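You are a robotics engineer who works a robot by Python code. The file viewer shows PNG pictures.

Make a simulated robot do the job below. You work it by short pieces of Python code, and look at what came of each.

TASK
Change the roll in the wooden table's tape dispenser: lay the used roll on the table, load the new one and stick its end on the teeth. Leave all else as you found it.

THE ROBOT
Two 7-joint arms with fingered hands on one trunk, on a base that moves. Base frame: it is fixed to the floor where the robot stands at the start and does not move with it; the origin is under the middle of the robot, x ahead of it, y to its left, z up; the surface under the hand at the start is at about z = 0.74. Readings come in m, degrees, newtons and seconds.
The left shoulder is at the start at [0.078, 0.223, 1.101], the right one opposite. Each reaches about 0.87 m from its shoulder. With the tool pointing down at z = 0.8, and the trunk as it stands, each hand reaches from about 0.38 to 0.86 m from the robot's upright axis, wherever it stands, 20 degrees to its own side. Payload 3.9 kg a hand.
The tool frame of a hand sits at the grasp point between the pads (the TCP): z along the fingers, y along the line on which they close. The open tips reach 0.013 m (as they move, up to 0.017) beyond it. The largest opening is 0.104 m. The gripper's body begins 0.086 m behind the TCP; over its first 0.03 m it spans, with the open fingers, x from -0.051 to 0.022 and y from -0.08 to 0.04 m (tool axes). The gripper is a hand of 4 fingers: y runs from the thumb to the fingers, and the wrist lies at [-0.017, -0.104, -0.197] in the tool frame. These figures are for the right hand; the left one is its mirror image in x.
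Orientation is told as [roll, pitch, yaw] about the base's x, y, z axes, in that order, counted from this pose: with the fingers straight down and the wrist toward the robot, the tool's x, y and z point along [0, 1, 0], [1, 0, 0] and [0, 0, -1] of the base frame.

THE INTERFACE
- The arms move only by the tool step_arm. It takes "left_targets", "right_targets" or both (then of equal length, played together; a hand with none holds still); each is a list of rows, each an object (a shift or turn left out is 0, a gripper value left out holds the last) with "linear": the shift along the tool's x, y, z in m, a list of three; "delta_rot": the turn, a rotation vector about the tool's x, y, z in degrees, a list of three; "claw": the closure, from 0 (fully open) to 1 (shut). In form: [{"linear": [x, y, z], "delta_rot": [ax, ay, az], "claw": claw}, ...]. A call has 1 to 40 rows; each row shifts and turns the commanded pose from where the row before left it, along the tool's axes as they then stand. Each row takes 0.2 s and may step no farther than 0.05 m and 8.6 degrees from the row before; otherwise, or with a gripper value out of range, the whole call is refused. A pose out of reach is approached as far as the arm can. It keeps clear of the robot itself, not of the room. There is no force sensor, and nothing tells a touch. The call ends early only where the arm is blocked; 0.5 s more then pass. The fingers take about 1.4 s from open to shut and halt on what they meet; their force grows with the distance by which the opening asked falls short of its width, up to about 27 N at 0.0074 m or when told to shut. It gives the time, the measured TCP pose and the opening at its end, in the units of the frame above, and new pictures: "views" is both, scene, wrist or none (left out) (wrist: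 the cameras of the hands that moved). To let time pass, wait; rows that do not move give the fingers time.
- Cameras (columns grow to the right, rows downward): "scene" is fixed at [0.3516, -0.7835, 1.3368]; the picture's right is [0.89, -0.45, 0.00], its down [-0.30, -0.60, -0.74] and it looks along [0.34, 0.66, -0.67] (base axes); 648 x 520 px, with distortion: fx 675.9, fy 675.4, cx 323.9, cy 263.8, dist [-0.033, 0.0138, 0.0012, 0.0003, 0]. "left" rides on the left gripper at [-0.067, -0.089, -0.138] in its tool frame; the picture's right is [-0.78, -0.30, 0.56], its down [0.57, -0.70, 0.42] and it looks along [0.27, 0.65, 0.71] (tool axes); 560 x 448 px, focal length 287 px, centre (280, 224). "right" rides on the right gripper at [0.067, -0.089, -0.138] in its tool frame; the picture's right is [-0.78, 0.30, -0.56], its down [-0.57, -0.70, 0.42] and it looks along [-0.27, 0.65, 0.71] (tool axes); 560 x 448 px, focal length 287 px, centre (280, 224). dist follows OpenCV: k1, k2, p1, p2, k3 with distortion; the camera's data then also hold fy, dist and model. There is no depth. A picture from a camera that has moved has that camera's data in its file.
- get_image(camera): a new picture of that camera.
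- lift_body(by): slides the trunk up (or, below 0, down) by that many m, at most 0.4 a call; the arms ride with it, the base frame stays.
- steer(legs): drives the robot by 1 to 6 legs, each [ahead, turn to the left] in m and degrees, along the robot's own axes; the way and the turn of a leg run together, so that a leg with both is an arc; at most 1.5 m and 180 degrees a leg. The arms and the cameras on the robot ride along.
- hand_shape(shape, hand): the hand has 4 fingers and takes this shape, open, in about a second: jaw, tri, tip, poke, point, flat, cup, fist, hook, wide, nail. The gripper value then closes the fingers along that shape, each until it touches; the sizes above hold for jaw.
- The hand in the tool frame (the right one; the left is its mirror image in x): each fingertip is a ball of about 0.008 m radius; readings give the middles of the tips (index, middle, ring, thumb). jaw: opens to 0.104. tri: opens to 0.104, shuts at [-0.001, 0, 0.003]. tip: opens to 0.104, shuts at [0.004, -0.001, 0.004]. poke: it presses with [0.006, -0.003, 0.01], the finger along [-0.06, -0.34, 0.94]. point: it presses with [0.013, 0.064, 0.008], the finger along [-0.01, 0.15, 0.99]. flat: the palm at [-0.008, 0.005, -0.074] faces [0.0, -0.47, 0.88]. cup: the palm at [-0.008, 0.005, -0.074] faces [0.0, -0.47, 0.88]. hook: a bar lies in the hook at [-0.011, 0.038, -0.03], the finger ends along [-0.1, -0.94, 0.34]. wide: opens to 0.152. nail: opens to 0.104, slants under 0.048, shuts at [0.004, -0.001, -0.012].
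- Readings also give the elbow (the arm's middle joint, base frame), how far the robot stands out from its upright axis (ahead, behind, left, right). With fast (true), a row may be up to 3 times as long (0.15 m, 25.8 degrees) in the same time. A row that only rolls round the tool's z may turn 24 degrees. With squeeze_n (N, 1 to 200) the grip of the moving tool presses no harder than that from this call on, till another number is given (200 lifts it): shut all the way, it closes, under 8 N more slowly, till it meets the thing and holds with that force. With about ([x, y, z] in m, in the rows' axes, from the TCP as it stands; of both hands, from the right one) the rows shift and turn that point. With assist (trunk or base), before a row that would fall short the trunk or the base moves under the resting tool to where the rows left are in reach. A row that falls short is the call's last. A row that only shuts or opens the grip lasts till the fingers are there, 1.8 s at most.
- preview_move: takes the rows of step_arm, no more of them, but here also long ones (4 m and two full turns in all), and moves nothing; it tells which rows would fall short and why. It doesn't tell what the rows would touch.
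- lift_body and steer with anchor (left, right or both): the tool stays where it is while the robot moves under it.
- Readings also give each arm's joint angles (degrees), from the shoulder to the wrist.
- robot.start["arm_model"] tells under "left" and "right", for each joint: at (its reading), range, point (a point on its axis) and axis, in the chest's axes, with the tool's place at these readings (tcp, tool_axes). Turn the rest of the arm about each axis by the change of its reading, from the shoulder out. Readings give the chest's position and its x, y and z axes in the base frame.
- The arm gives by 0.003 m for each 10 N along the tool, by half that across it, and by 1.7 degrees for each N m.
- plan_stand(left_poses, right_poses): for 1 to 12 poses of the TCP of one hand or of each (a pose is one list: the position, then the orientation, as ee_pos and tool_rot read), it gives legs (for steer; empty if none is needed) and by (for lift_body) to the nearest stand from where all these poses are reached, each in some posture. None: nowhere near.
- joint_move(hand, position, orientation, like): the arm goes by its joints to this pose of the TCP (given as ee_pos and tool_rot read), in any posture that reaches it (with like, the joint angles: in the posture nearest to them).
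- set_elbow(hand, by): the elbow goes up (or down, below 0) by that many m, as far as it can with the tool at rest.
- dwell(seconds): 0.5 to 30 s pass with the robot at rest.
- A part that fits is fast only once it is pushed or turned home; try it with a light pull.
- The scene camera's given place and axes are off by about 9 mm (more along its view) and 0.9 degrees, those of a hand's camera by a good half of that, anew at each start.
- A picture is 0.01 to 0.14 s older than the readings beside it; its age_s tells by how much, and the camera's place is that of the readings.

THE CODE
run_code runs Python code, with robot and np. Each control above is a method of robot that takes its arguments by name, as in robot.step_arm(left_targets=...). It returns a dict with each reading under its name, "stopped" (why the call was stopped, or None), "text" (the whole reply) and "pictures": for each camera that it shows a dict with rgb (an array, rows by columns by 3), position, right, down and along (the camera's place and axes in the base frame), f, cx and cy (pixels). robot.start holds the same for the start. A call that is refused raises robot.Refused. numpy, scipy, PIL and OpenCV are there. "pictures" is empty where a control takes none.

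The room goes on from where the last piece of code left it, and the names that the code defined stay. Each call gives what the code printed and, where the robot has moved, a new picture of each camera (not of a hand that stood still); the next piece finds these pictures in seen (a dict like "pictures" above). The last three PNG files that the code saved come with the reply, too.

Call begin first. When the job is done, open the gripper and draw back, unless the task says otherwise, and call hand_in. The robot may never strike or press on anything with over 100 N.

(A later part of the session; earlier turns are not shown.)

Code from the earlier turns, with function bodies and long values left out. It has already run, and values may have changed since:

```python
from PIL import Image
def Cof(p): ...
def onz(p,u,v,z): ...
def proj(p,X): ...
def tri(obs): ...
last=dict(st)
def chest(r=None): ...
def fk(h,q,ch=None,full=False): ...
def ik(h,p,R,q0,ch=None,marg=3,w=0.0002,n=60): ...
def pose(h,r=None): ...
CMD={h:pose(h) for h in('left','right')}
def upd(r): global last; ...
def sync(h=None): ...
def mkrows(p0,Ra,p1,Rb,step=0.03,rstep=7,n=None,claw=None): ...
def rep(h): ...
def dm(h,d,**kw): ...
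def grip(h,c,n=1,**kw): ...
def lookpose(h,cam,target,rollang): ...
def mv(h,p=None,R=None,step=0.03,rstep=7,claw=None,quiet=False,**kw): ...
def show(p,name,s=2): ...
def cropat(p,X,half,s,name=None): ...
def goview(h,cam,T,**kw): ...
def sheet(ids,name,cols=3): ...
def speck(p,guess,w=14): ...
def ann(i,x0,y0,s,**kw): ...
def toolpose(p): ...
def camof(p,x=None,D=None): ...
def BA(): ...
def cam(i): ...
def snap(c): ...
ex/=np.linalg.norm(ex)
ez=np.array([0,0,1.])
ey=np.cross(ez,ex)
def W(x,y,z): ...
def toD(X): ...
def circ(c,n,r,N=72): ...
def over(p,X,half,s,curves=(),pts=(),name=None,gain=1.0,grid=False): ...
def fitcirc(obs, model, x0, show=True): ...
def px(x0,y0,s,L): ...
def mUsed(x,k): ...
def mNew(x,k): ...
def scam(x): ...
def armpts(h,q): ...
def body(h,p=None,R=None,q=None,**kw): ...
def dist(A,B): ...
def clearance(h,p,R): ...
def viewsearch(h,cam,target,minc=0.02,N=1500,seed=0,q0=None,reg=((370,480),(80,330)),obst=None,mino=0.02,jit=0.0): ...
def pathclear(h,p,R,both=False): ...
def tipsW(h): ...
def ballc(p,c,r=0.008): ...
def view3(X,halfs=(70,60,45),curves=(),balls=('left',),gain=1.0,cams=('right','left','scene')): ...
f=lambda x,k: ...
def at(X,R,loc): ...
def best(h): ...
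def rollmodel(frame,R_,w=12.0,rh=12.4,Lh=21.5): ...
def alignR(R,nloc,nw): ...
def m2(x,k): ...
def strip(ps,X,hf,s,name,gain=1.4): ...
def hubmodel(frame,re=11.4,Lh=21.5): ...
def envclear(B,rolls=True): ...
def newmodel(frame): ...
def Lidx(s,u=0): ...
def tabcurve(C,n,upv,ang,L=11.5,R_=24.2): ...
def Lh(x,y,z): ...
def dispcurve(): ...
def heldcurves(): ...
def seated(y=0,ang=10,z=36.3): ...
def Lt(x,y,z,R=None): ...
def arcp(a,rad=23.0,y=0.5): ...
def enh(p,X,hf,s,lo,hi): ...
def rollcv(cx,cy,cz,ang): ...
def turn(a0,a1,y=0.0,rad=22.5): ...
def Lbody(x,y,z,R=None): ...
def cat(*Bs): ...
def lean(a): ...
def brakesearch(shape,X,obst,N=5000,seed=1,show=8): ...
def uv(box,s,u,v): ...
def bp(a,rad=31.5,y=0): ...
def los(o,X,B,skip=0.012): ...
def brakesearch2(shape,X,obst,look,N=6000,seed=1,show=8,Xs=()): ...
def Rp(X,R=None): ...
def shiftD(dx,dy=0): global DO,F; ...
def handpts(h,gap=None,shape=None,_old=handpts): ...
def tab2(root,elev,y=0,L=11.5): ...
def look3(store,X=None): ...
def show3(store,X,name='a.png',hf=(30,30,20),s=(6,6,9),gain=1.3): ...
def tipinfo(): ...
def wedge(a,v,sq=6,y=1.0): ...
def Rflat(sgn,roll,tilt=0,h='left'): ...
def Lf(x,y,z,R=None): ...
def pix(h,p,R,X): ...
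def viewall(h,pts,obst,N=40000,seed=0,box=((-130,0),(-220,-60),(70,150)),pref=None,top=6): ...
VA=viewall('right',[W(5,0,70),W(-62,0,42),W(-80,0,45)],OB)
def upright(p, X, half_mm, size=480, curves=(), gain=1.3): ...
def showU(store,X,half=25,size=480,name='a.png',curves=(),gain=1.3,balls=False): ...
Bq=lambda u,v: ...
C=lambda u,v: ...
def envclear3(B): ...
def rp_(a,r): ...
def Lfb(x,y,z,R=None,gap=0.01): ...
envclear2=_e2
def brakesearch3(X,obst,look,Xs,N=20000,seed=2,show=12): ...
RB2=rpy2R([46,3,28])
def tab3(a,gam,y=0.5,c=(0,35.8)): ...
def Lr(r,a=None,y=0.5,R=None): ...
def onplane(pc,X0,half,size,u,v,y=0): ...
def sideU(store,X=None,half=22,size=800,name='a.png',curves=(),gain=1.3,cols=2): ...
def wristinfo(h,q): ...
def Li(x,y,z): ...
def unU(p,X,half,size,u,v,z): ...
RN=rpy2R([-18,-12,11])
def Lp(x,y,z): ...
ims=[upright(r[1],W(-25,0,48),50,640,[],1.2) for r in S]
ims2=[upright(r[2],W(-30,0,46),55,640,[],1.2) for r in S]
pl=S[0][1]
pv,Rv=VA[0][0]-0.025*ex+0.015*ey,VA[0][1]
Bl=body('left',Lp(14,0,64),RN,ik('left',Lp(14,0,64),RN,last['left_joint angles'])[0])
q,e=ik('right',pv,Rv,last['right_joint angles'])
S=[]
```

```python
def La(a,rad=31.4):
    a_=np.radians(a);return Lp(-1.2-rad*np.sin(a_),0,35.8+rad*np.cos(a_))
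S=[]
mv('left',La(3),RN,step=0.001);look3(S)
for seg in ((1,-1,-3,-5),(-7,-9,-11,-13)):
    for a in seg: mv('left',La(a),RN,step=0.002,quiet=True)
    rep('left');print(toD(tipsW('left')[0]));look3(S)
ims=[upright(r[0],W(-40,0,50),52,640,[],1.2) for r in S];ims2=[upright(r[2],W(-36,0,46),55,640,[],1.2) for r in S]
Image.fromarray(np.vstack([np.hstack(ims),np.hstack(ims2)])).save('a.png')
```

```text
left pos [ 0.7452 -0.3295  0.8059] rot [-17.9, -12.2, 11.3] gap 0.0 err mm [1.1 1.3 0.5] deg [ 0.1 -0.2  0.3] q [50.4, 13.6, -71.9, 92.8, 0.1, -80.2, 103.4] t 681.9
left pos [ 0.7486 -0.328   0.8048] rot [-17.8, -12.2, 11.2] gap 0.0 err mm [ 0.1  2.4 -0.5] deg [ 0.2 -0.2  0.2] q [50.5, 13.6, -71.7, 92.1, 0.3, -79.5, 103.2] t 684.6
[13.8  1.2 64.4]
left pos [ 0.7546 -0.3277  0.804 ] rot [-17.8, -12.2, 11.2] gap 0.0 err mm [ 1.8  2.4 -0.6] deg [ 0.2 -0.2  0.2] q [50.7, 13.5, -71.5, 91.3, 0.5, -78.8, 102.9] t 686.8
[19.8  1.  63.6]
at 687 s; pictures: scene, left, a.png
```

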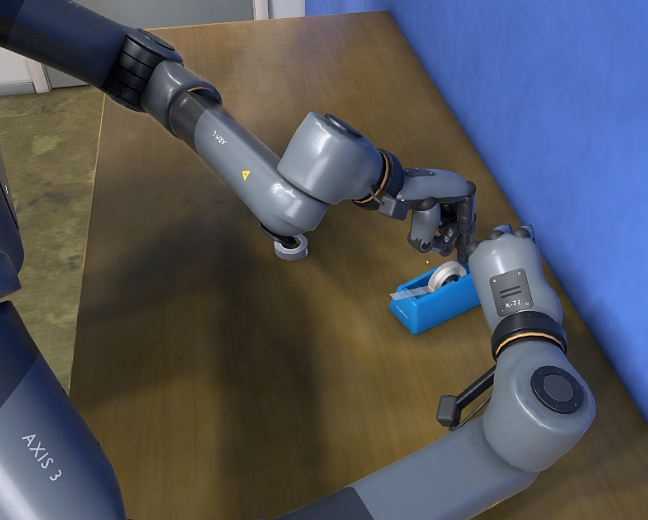

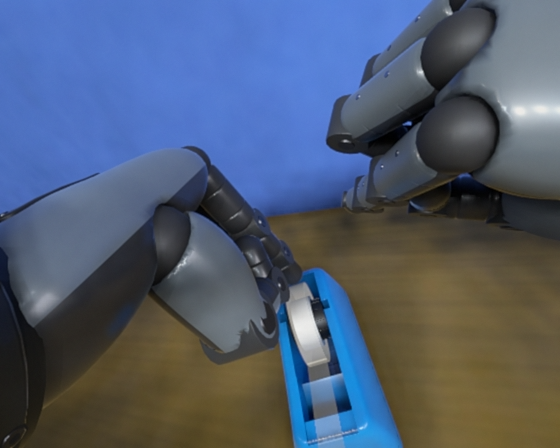

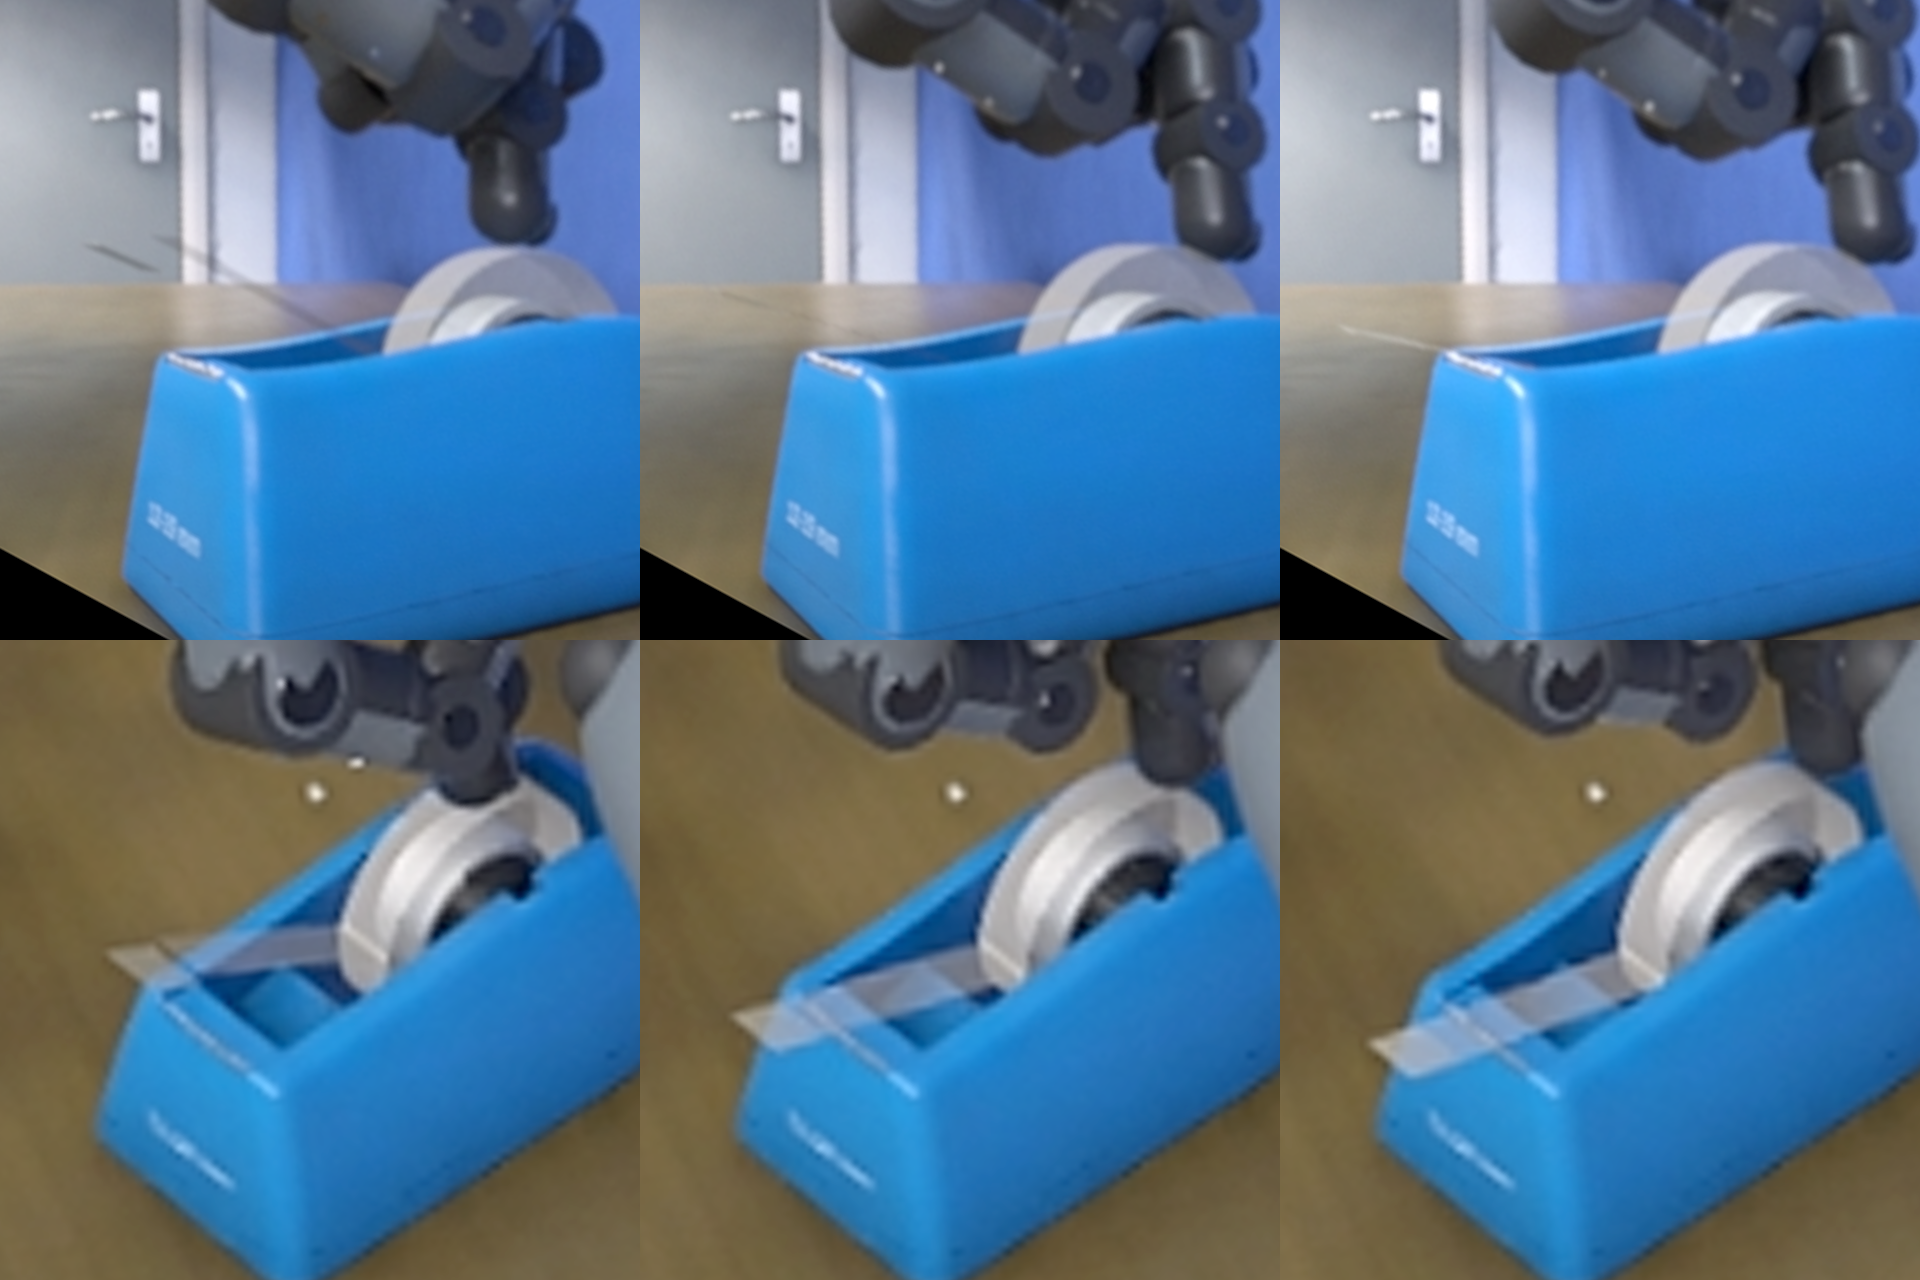

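```python
print(last['left_fingertips'])
S=[];look3(S)
p,R=CMD['left'];mv('left',p+0.012*ez+0.003*ex,R,step=0.003);look3(S)
upd(robot.dwell(seconds=3.0));look3(S)
ims=[upright(r[0],W(-62,0,48),28,640,[],1.2) for r in S];ims2=[upright(r[2],W(-46,0,46),42,640,[],1.2) for r in S]
Image.fromarray(np.vstack([np.hstack(ims),np.hstack(ims2)])).save('a.png')
```

```text
[[-0.0073, 0.0, 0.0028], [0.012, -0.0042, -0.0455], [0.0302, -0.0063, -0.0545], [-0.0073, -0.0036, -0.0406]]
left pos [ 0.7559 -0.329   0.8159] rot [-17.8, -12.2, 11.2] gap 0.0 err mm [ 0.2  0.8 -0.7] deg [ 0.2 -0.2  0.2] q [51.4, 13.4, -70.3, 91.7, 1.4, -79.7, 101.8] t 688.1
at 691 s; pictures: scene, left, a.png
```

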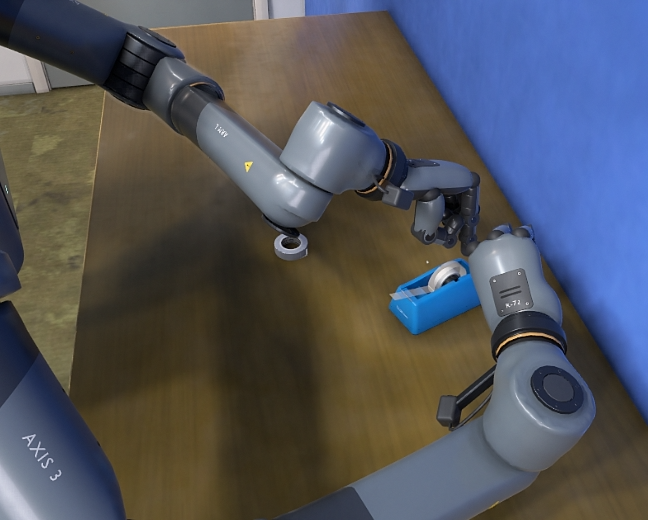

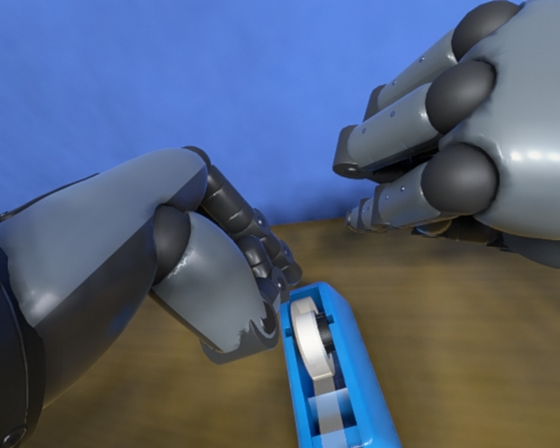

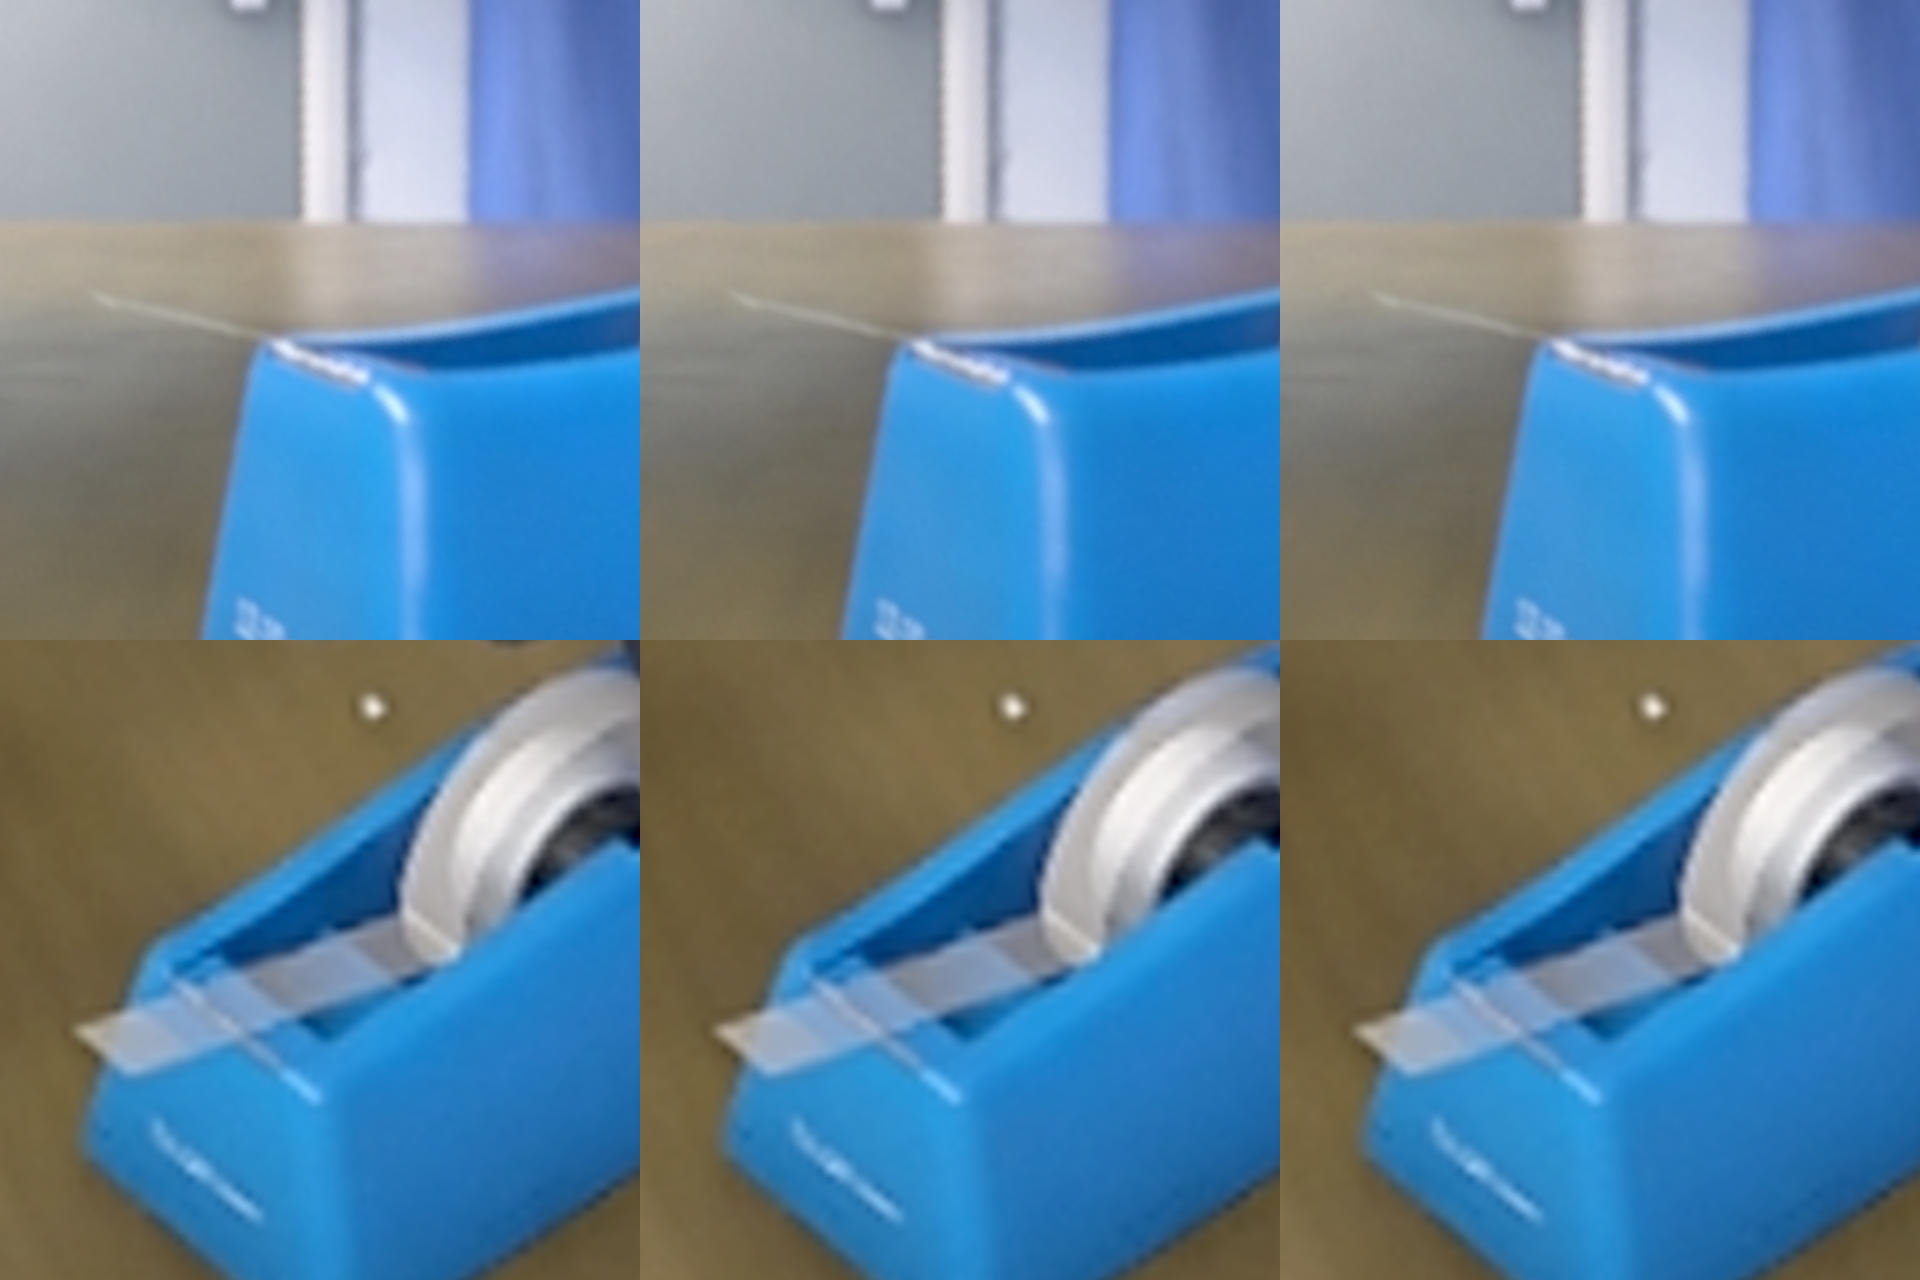

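```python
TP=np.array([-0.0071,0.0,0.0029])
Lg=Lp(-70.5,1.5,55.5)
ql=ik('left',Lg,RN,last['left_joint angles'])[0];Bl=body('left',Lg,RN,ql);print(wristinfo('left',ql))
qr=[33.4, 76.1, -46.3, 79.9, -39.6, 60.6, 154.4]
for a in (8,-10,-30,-45):
    p=Rp(bp(a,31.3),RB2);q,e=ik('right',p,RB2,qr);B=body('right',p,RB2,q)
    print(a,round(e,4),round(dist(B,Bl),3),round(envclear2(B),3),wristinfo('right',q)[1],pix('right',p,RB2,W(-62,0,44)))
print(last['right_fingertips'])
mv('left',Lp(10,10,100),RN,step=0.008,quiet=True)
print(pathclear('left',Lp(-70.5,1.5,95),RN,True))
mv('left',Lp(-70.5,1.5,95),RN,step=0.015,quiet=True)
mv('left',Lp(-70.5,1.5,58),RN,step=0.005);print(toD(tipsW('left')[0]))
S=[];look3(S);showU(S,W(-62,0,50),35,640,'a.png')
```

```text
(array([ 0.513, -0.286,  0.953]), 211, array([-0.62, -0.01, -0.78]))
8 0.0 0.039 0.01 193 [215. 370.]
-10 0.0 0.044 0.01 192 [202. 385.]
-30 0.0 0.051 0.006 189 [185. 400.]
-45 0.0 0.055 0.001 184 [171. 409.]
[[0.0068, -0.0003, 0.0033], [-0.0114, -0.0027, -0.0458], [-0.0297, -0.0075, -0.0538], [0.0071, -0.0047, -0.0405]]
(np.float64(0.0254), np.float64(0.0439))
left pos [ 0.6662 -0.3361  0.7997] rot [-17.7, -12.1, 11.3] gap 0.0 err mm [ 1.6 -1.   1.1] deg [ 0.3 -0.   0.4] q [45.7, 13.5, -77.6, 103.2, -5.6, -89.6, 107.6] t 695.8
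[-68.9   0.2  59.3]
at 696 s; pictures: scene, left, a.png
```

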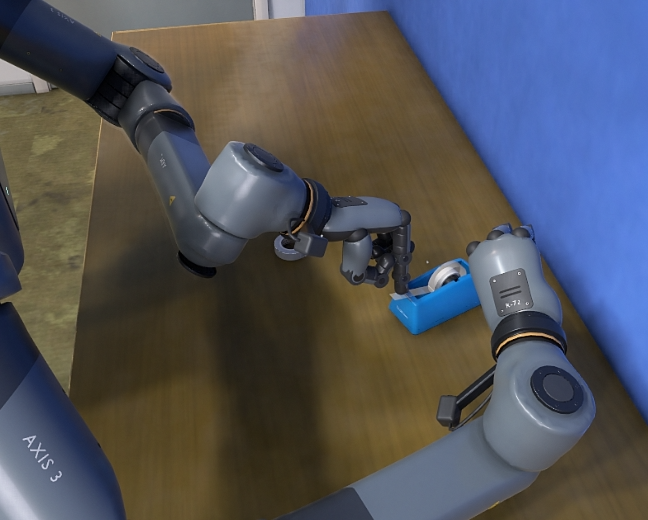

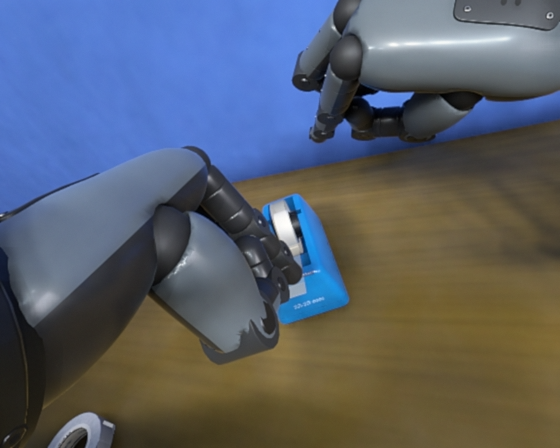

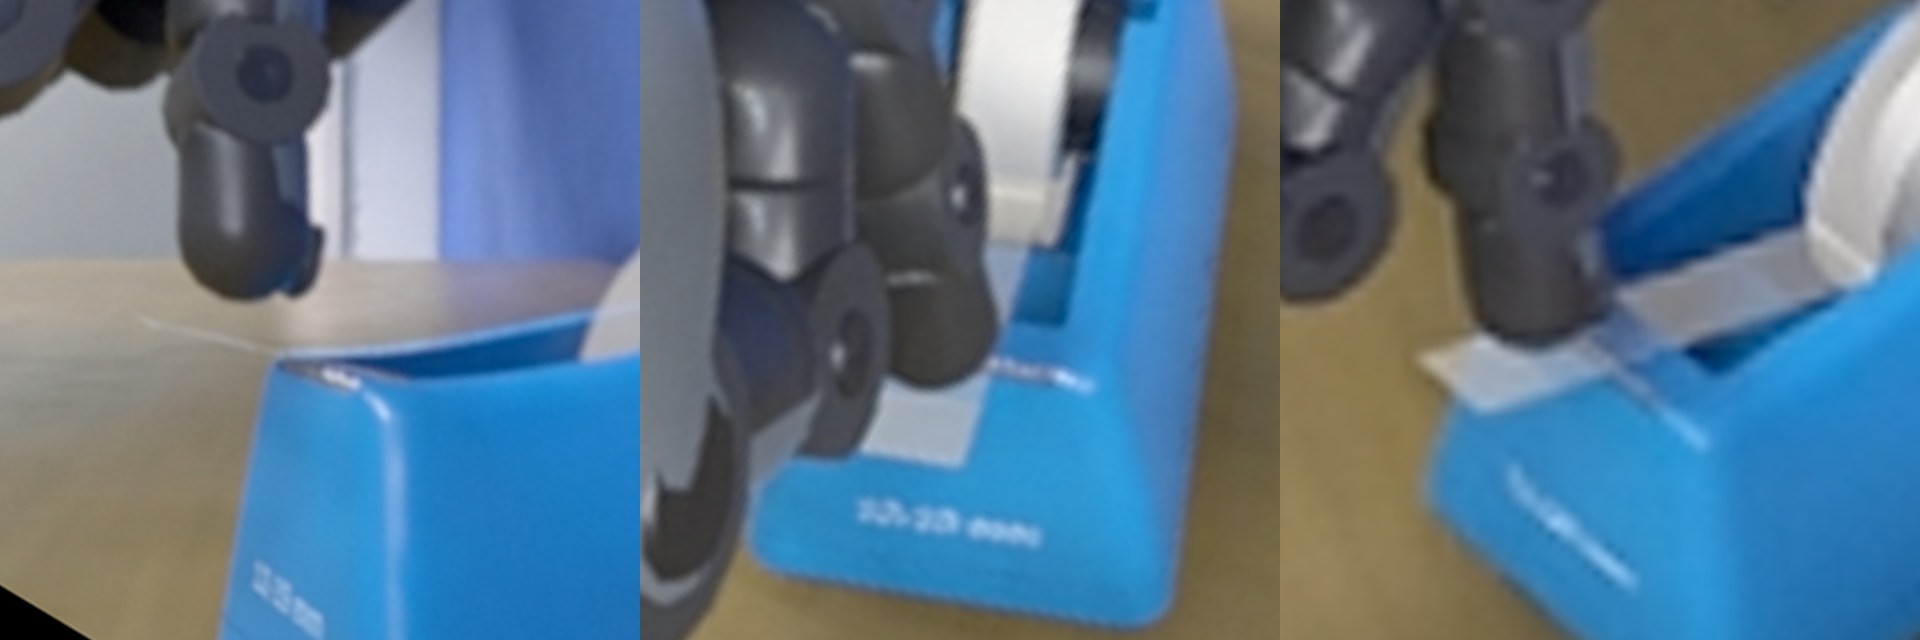

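```python
mv('left',Lp(-71.5,2,55),RN,step=0.001);print(toD(tipsW('left')[0]))
for a,B in ((np.array([0.74,-0.48,0.90]),VA[0][1]),(np.array([0.73,-0.45,0.88]),RB2),(Rp(W(0,-12,92),RB2),RB2),(Rp(bp(5,37,1),RB2),RB2)):
    c=pathclear('right',a,B,True);print(c)
    if c[1]<0.025 or c[0]<-0.001: print('tight');break
    if not mv('right',a,B,step=0.015 if a[2]>0.825 else 0.005,rstep=6): break
print(toD(tipsW('right')[0]))
S=[];look3(S);showU(S,W(-36,0,50),52,640,'a.png')
```

```text
left pos [ 0.6638 -0.3337  0.7958] rot [-17.7, -12.2, 11.3] gap 0.0 err mm [0.2 1.  0.2] deg [ 0.3 -0.1  0.4] q [45.3, 13.7, -77.9, 103.2, -5.9, -89.4, 107.9] t 697.0
[-71.1   2.8  55.4]
(np.float64(0.0331), np.float64(0.0669))
right pos [ 0.7386 -0.4808  0.8971] rot [-45.7, -45.3, 93.5] gap 0.0 err mm [-1.4 -0.8 -2.9] deg [0.  0.3 0.1] q [0.3, 51.3, -3.4, 84.9, -33.1, 60.9, 52.3] t 699.1
(np.float64(0.0446), np.float64(0.1118))
right pos [ 0.7295 -0.4493  0.8776] rot [46.3, 3.5, 27.8] gap 0.0 err mm [-0.5  0.7 -2.4] deg [ 0.   0.6 -0.2] q [34.7, 74.9, -46.6, 74.8, -39.3, 64.0, 152.7] t 702.6
(np.float64(0.0225), np.float64(0.0455))
right pos [ 0.7403 -0.3558  0.8273] rot [46.2, 3.2, 27.9] gap 0.0 err mm [-0.4  0.4 -1.9] deg [ 0.1  0.3 -0.1] q [37.6, 65.6, -52.3, 77.9, -45.7, 52.6, 157.6] t 704.6
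(np.float64(0.0031), np.float64(0.0402))
right pos [ 0.7353 -0.3422  0.8071] rot [46.2, 3.2, 27.9] gap 0.0 err mm [-1.   1.3 -2.8] deg [ 0.1  0.3 -0.1] q [36.4, 63.9, -53.2, 78.2, -46.5, 50.3, 156.9] t 706.0
[-4.5  2.5 69.7]
at 706 s; pictures: scene, right, left, a.png
```

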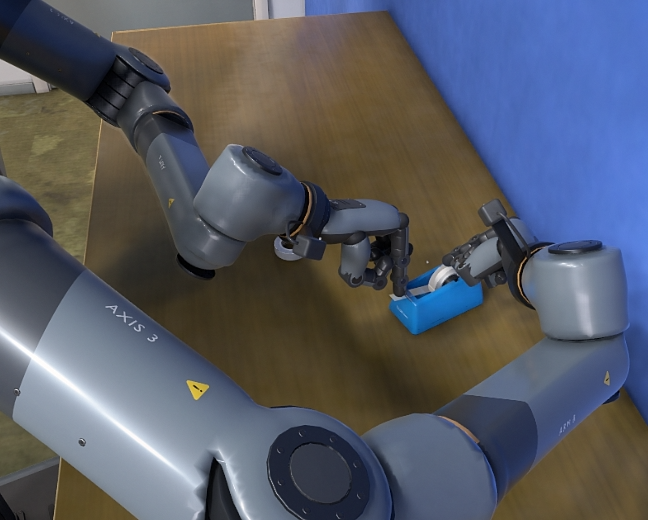

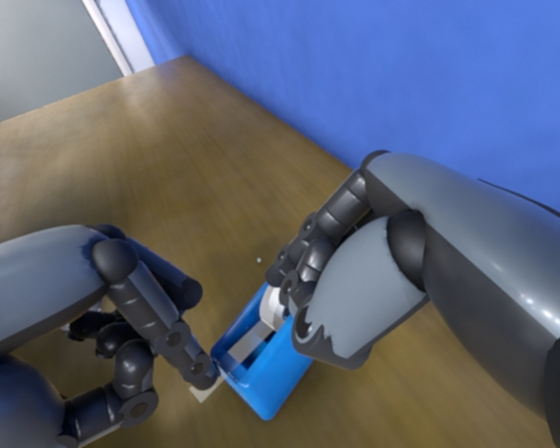

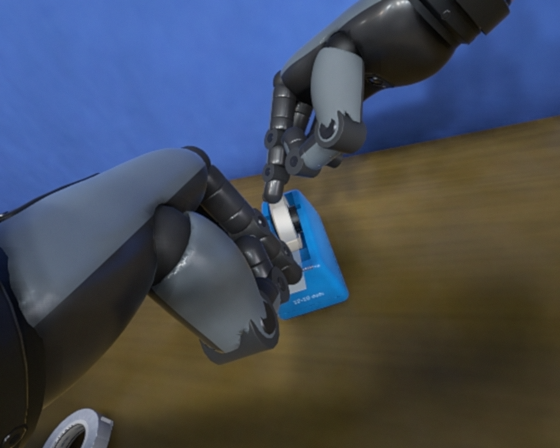

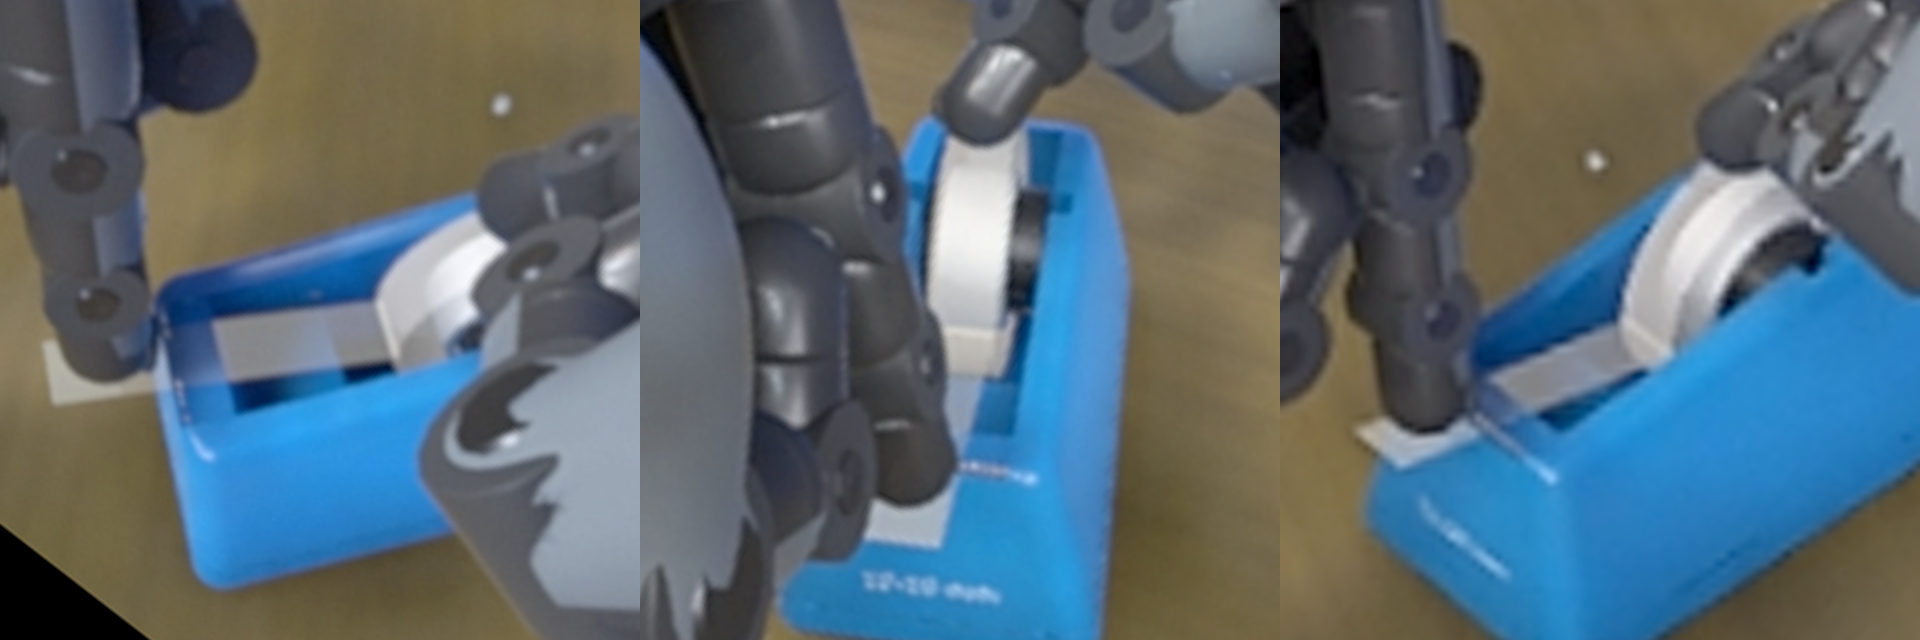

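```python
bias=np.array([-0.5,1.0,-2.3])/1e3
def Ra(a,rad=30.9): return Rp(bp(a,rad,1.0),RB2)-bias
def arc(a0,a1,rad=30.9,da=2.0):
    n=max(1,int(np.ceil(abs(a1-a0)/da)));rows=[];p0,R0=CMD['right']
    for a in np.linspace(a0,a1,n+1)[1:]:
        p=Ra(a,rad);rows+=mkrows(p0,R0,p,RB2,0.01,7);p0,R0=p,RB2
    r=upd(robot.step_arm(right_targets=rows));CMD['right']=(p0,RB2)
    t=toD(tipsW('right')[0]);print('a',a1,'tip',t,'rad',round(np.hypot(t[0],t[2]-35.8),1),r['stopped'])
S=[]
mv('right',Ra(5),RB2,step=0.0008);look3(S)
arc(5,-3);look3(S)
arc(-3,-11);look3(S)
def showRS(S,name='a.png'):
    ims=[upright(r[0],W(-45,0,48),45,640,[],1.2) for r in S];ims2=[upright(r[2],W(-40,0,48),50,640,[],1.2) for r in S]
    Image.fromarray(np.vstack([np.hstack(ims),np.hstack(ims2)])).save(name)
showRS(S)
```

```text
right pos [ 0.7363 -0.3433  0.8063] rot [46.3, 3.2, 27.7] gap 0.0 err mm [-1.1  1.1  0.2] deg [ 0.2  0.3 -0.3] q [36.4, 63.5, -53.2, 77.6, -46.3, 50.4, 156.3] t 707.4
a -3 tip [ 1.5  0.1 68.6] rad 32.8 None
a -11 tip [ 5.7  0.7 68.1] rad 32.8 None
at 710 s; pictures: scene, right, a.png
```

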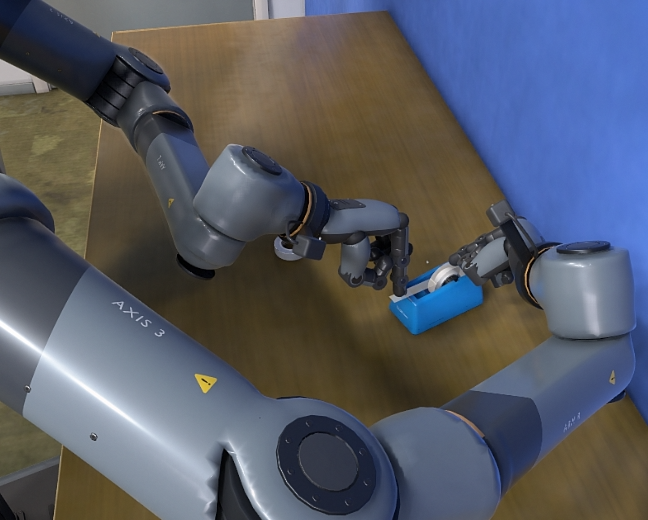

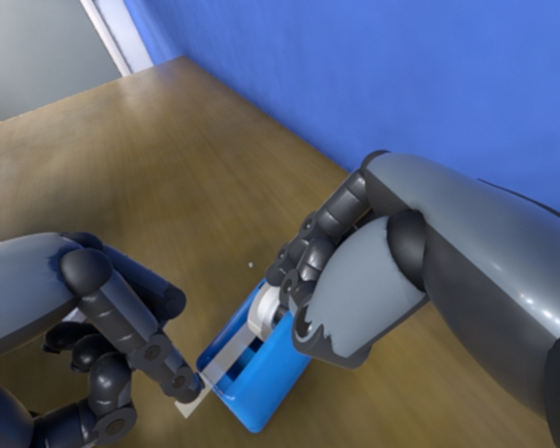

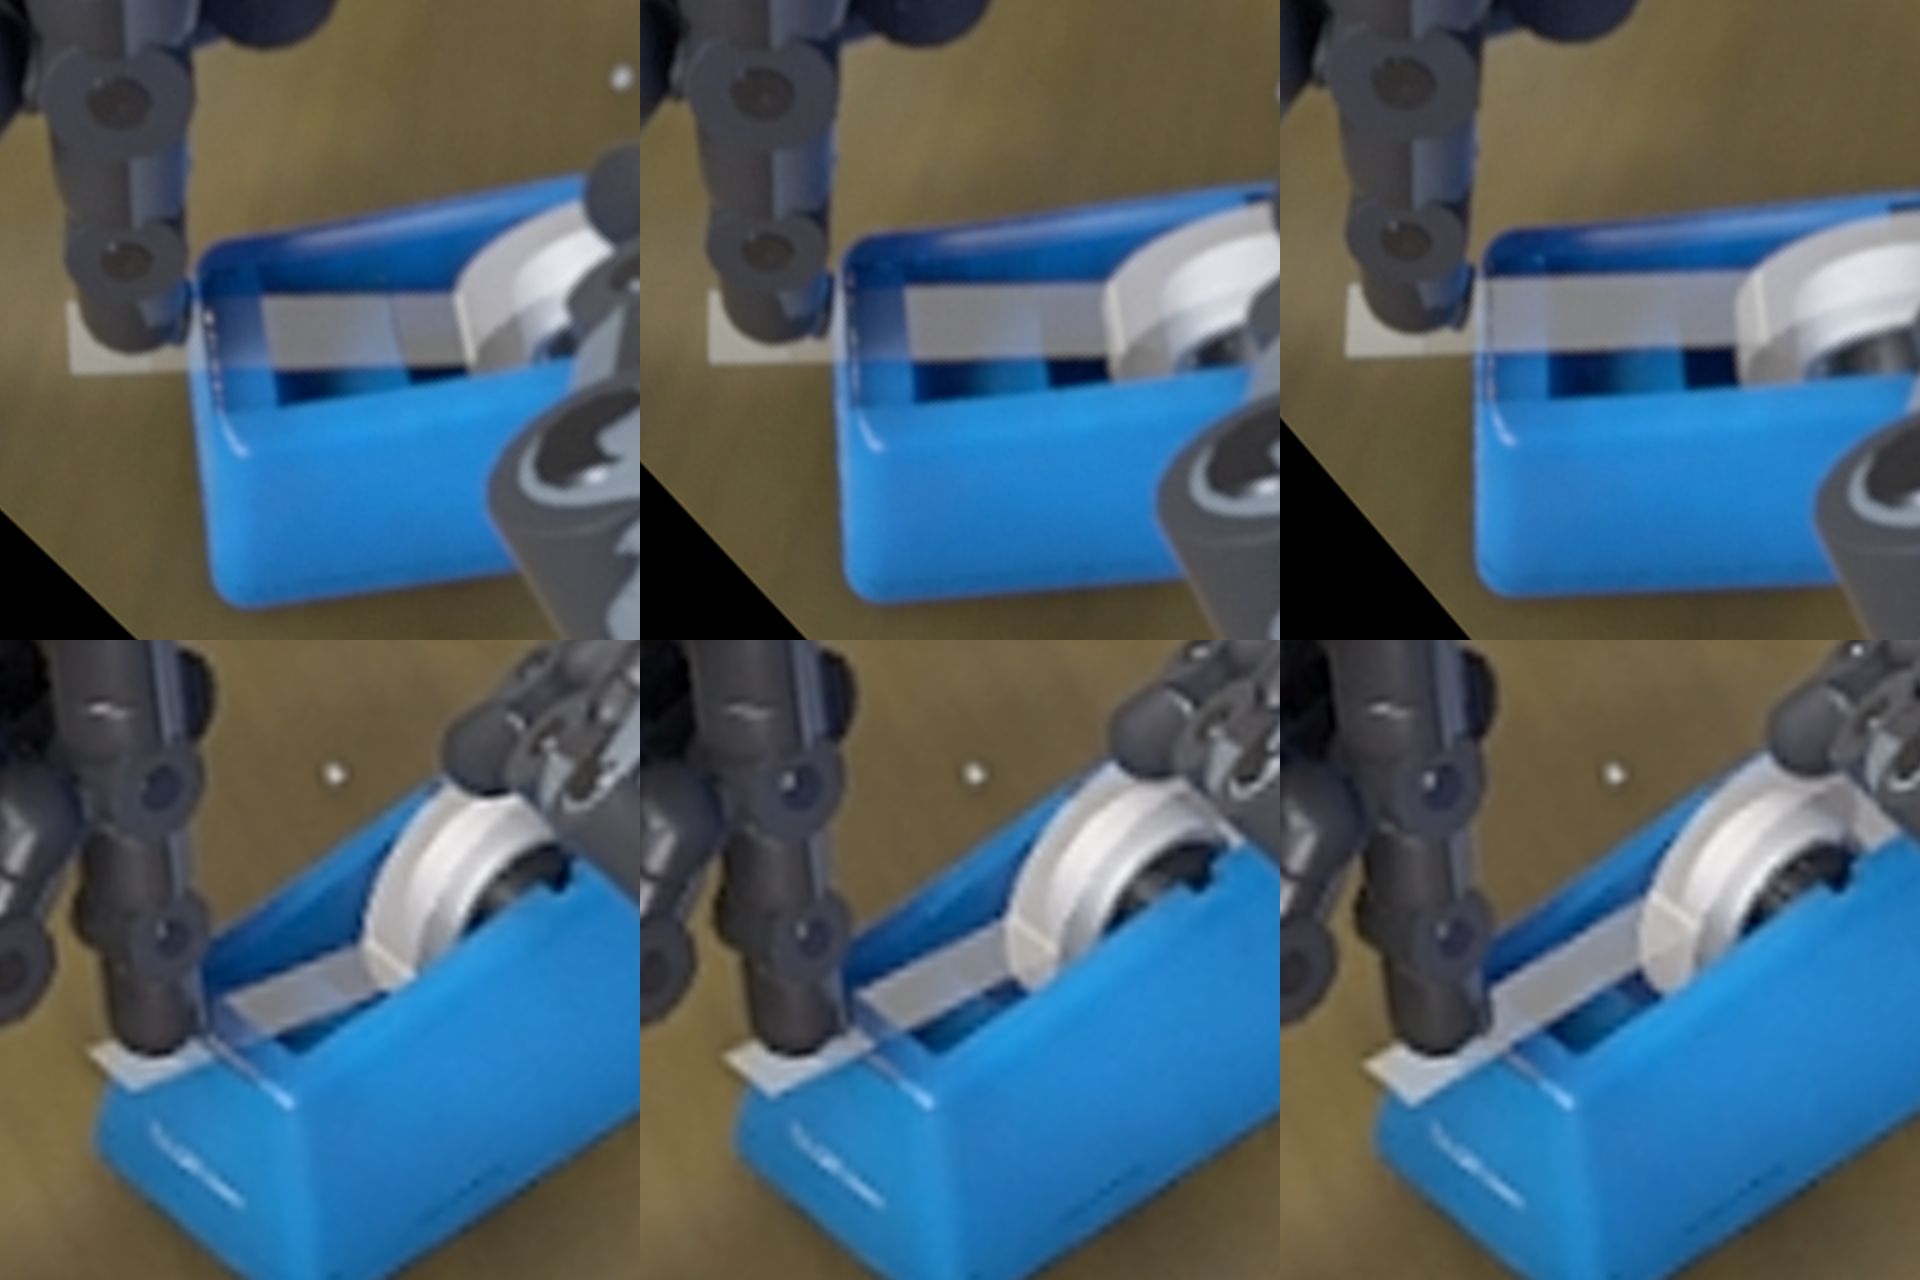

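```python
S=[]
arc(-11,-19,31.2);look3(S)
arc(-19,-26,31.2);look3(S)
arc(-26,-31,31.2);look3(S)
showRS(S)
```

```text
a -19 tip [10.1  1.2 64.7] rad 30.6 None
a -26 tip [13.3  1.7 64.7] rad 31.8 None
a -31 tip [15.5  2.4 61.8] rad 30.3 None
at 713 s; pictures: scene, right, a.png
```

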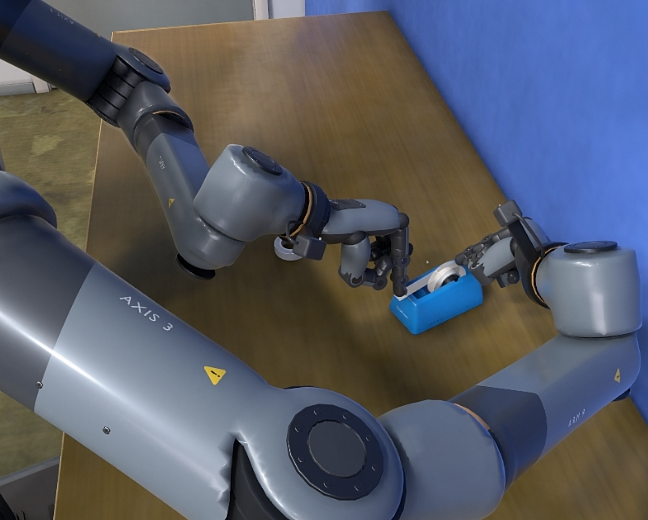

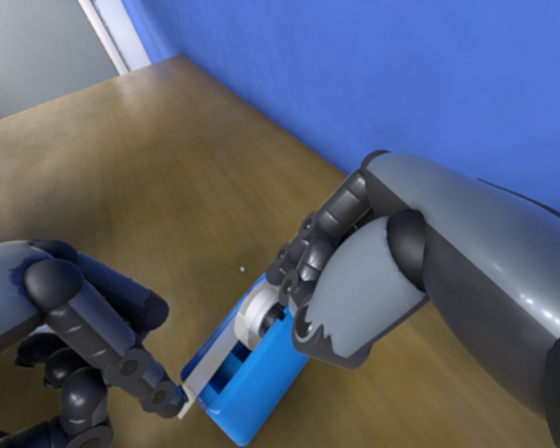

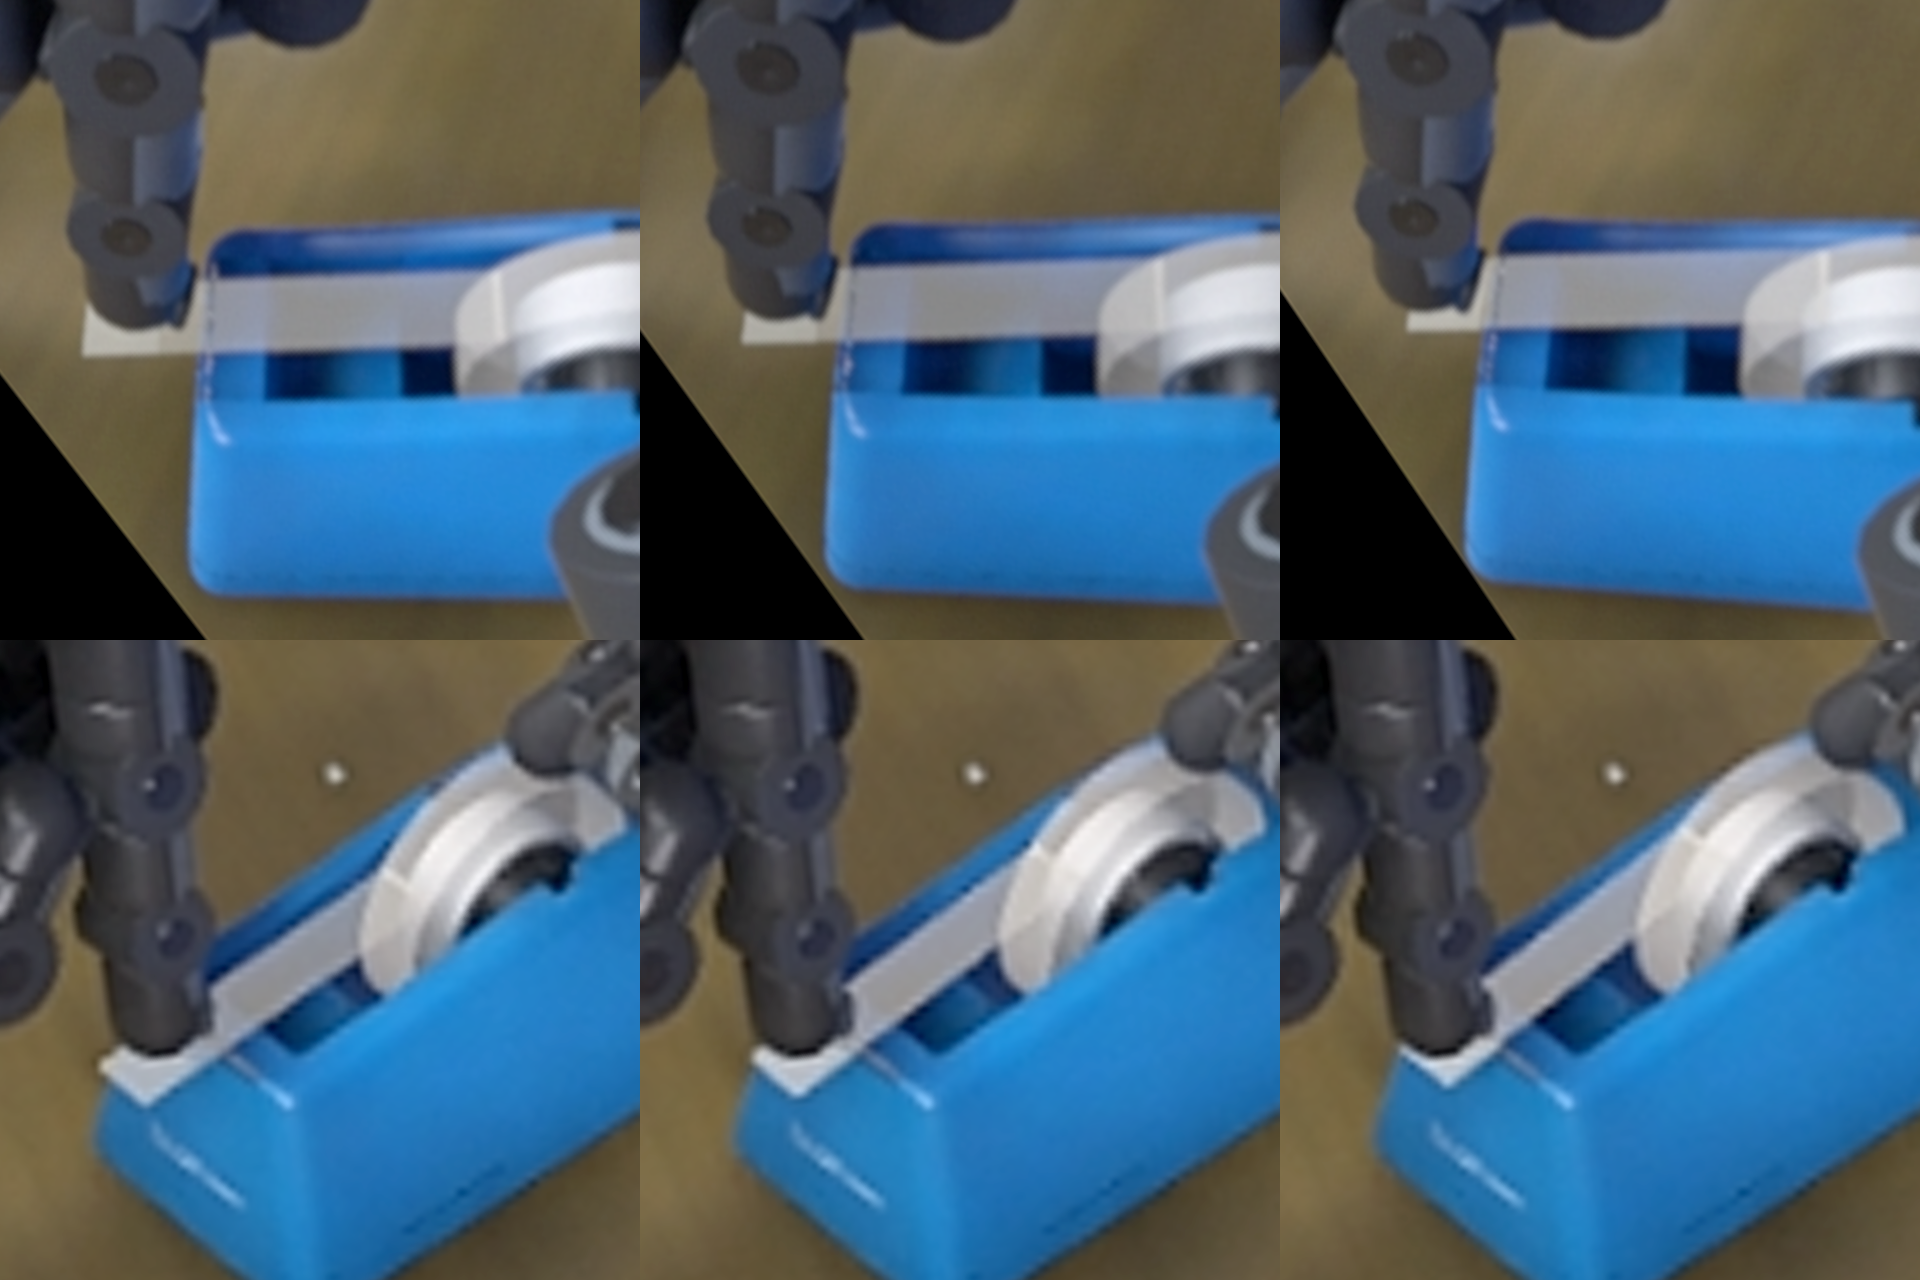

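```python
S=[]
mv('left',Lp(-65,1.5,56),RN,step=0.001);print(toD(tipsW('left')[0]));look3(S)
arc(-31,-35,31.2);look3(S)
arc(-35,-39,31.2);look3(S)
showRS(S)
showU(S[-1:],W(-62,0,46),22,640,'b.png')
```

```text
left pos [ 0.6713 -0.3334  0.7954] rot [-17.7, -12.2, 11.3] gap 0.0 err mm [ 1.2  1.3 -1.2] deg [ 0.3 -0.1  0.4] q [45.6, 13.7, -77.3, 102.4, -5.5, -88.6, 107.4] t 715.1
[-63.6   2.5  55. ]
a -35 tip [16.   1.2 62.2] rad 30.9 None
a -39 tip [17.9  0.7 60. ] rad 30.1 None
at 717 s; pictures: scene, right, left, a.png, b.png
```

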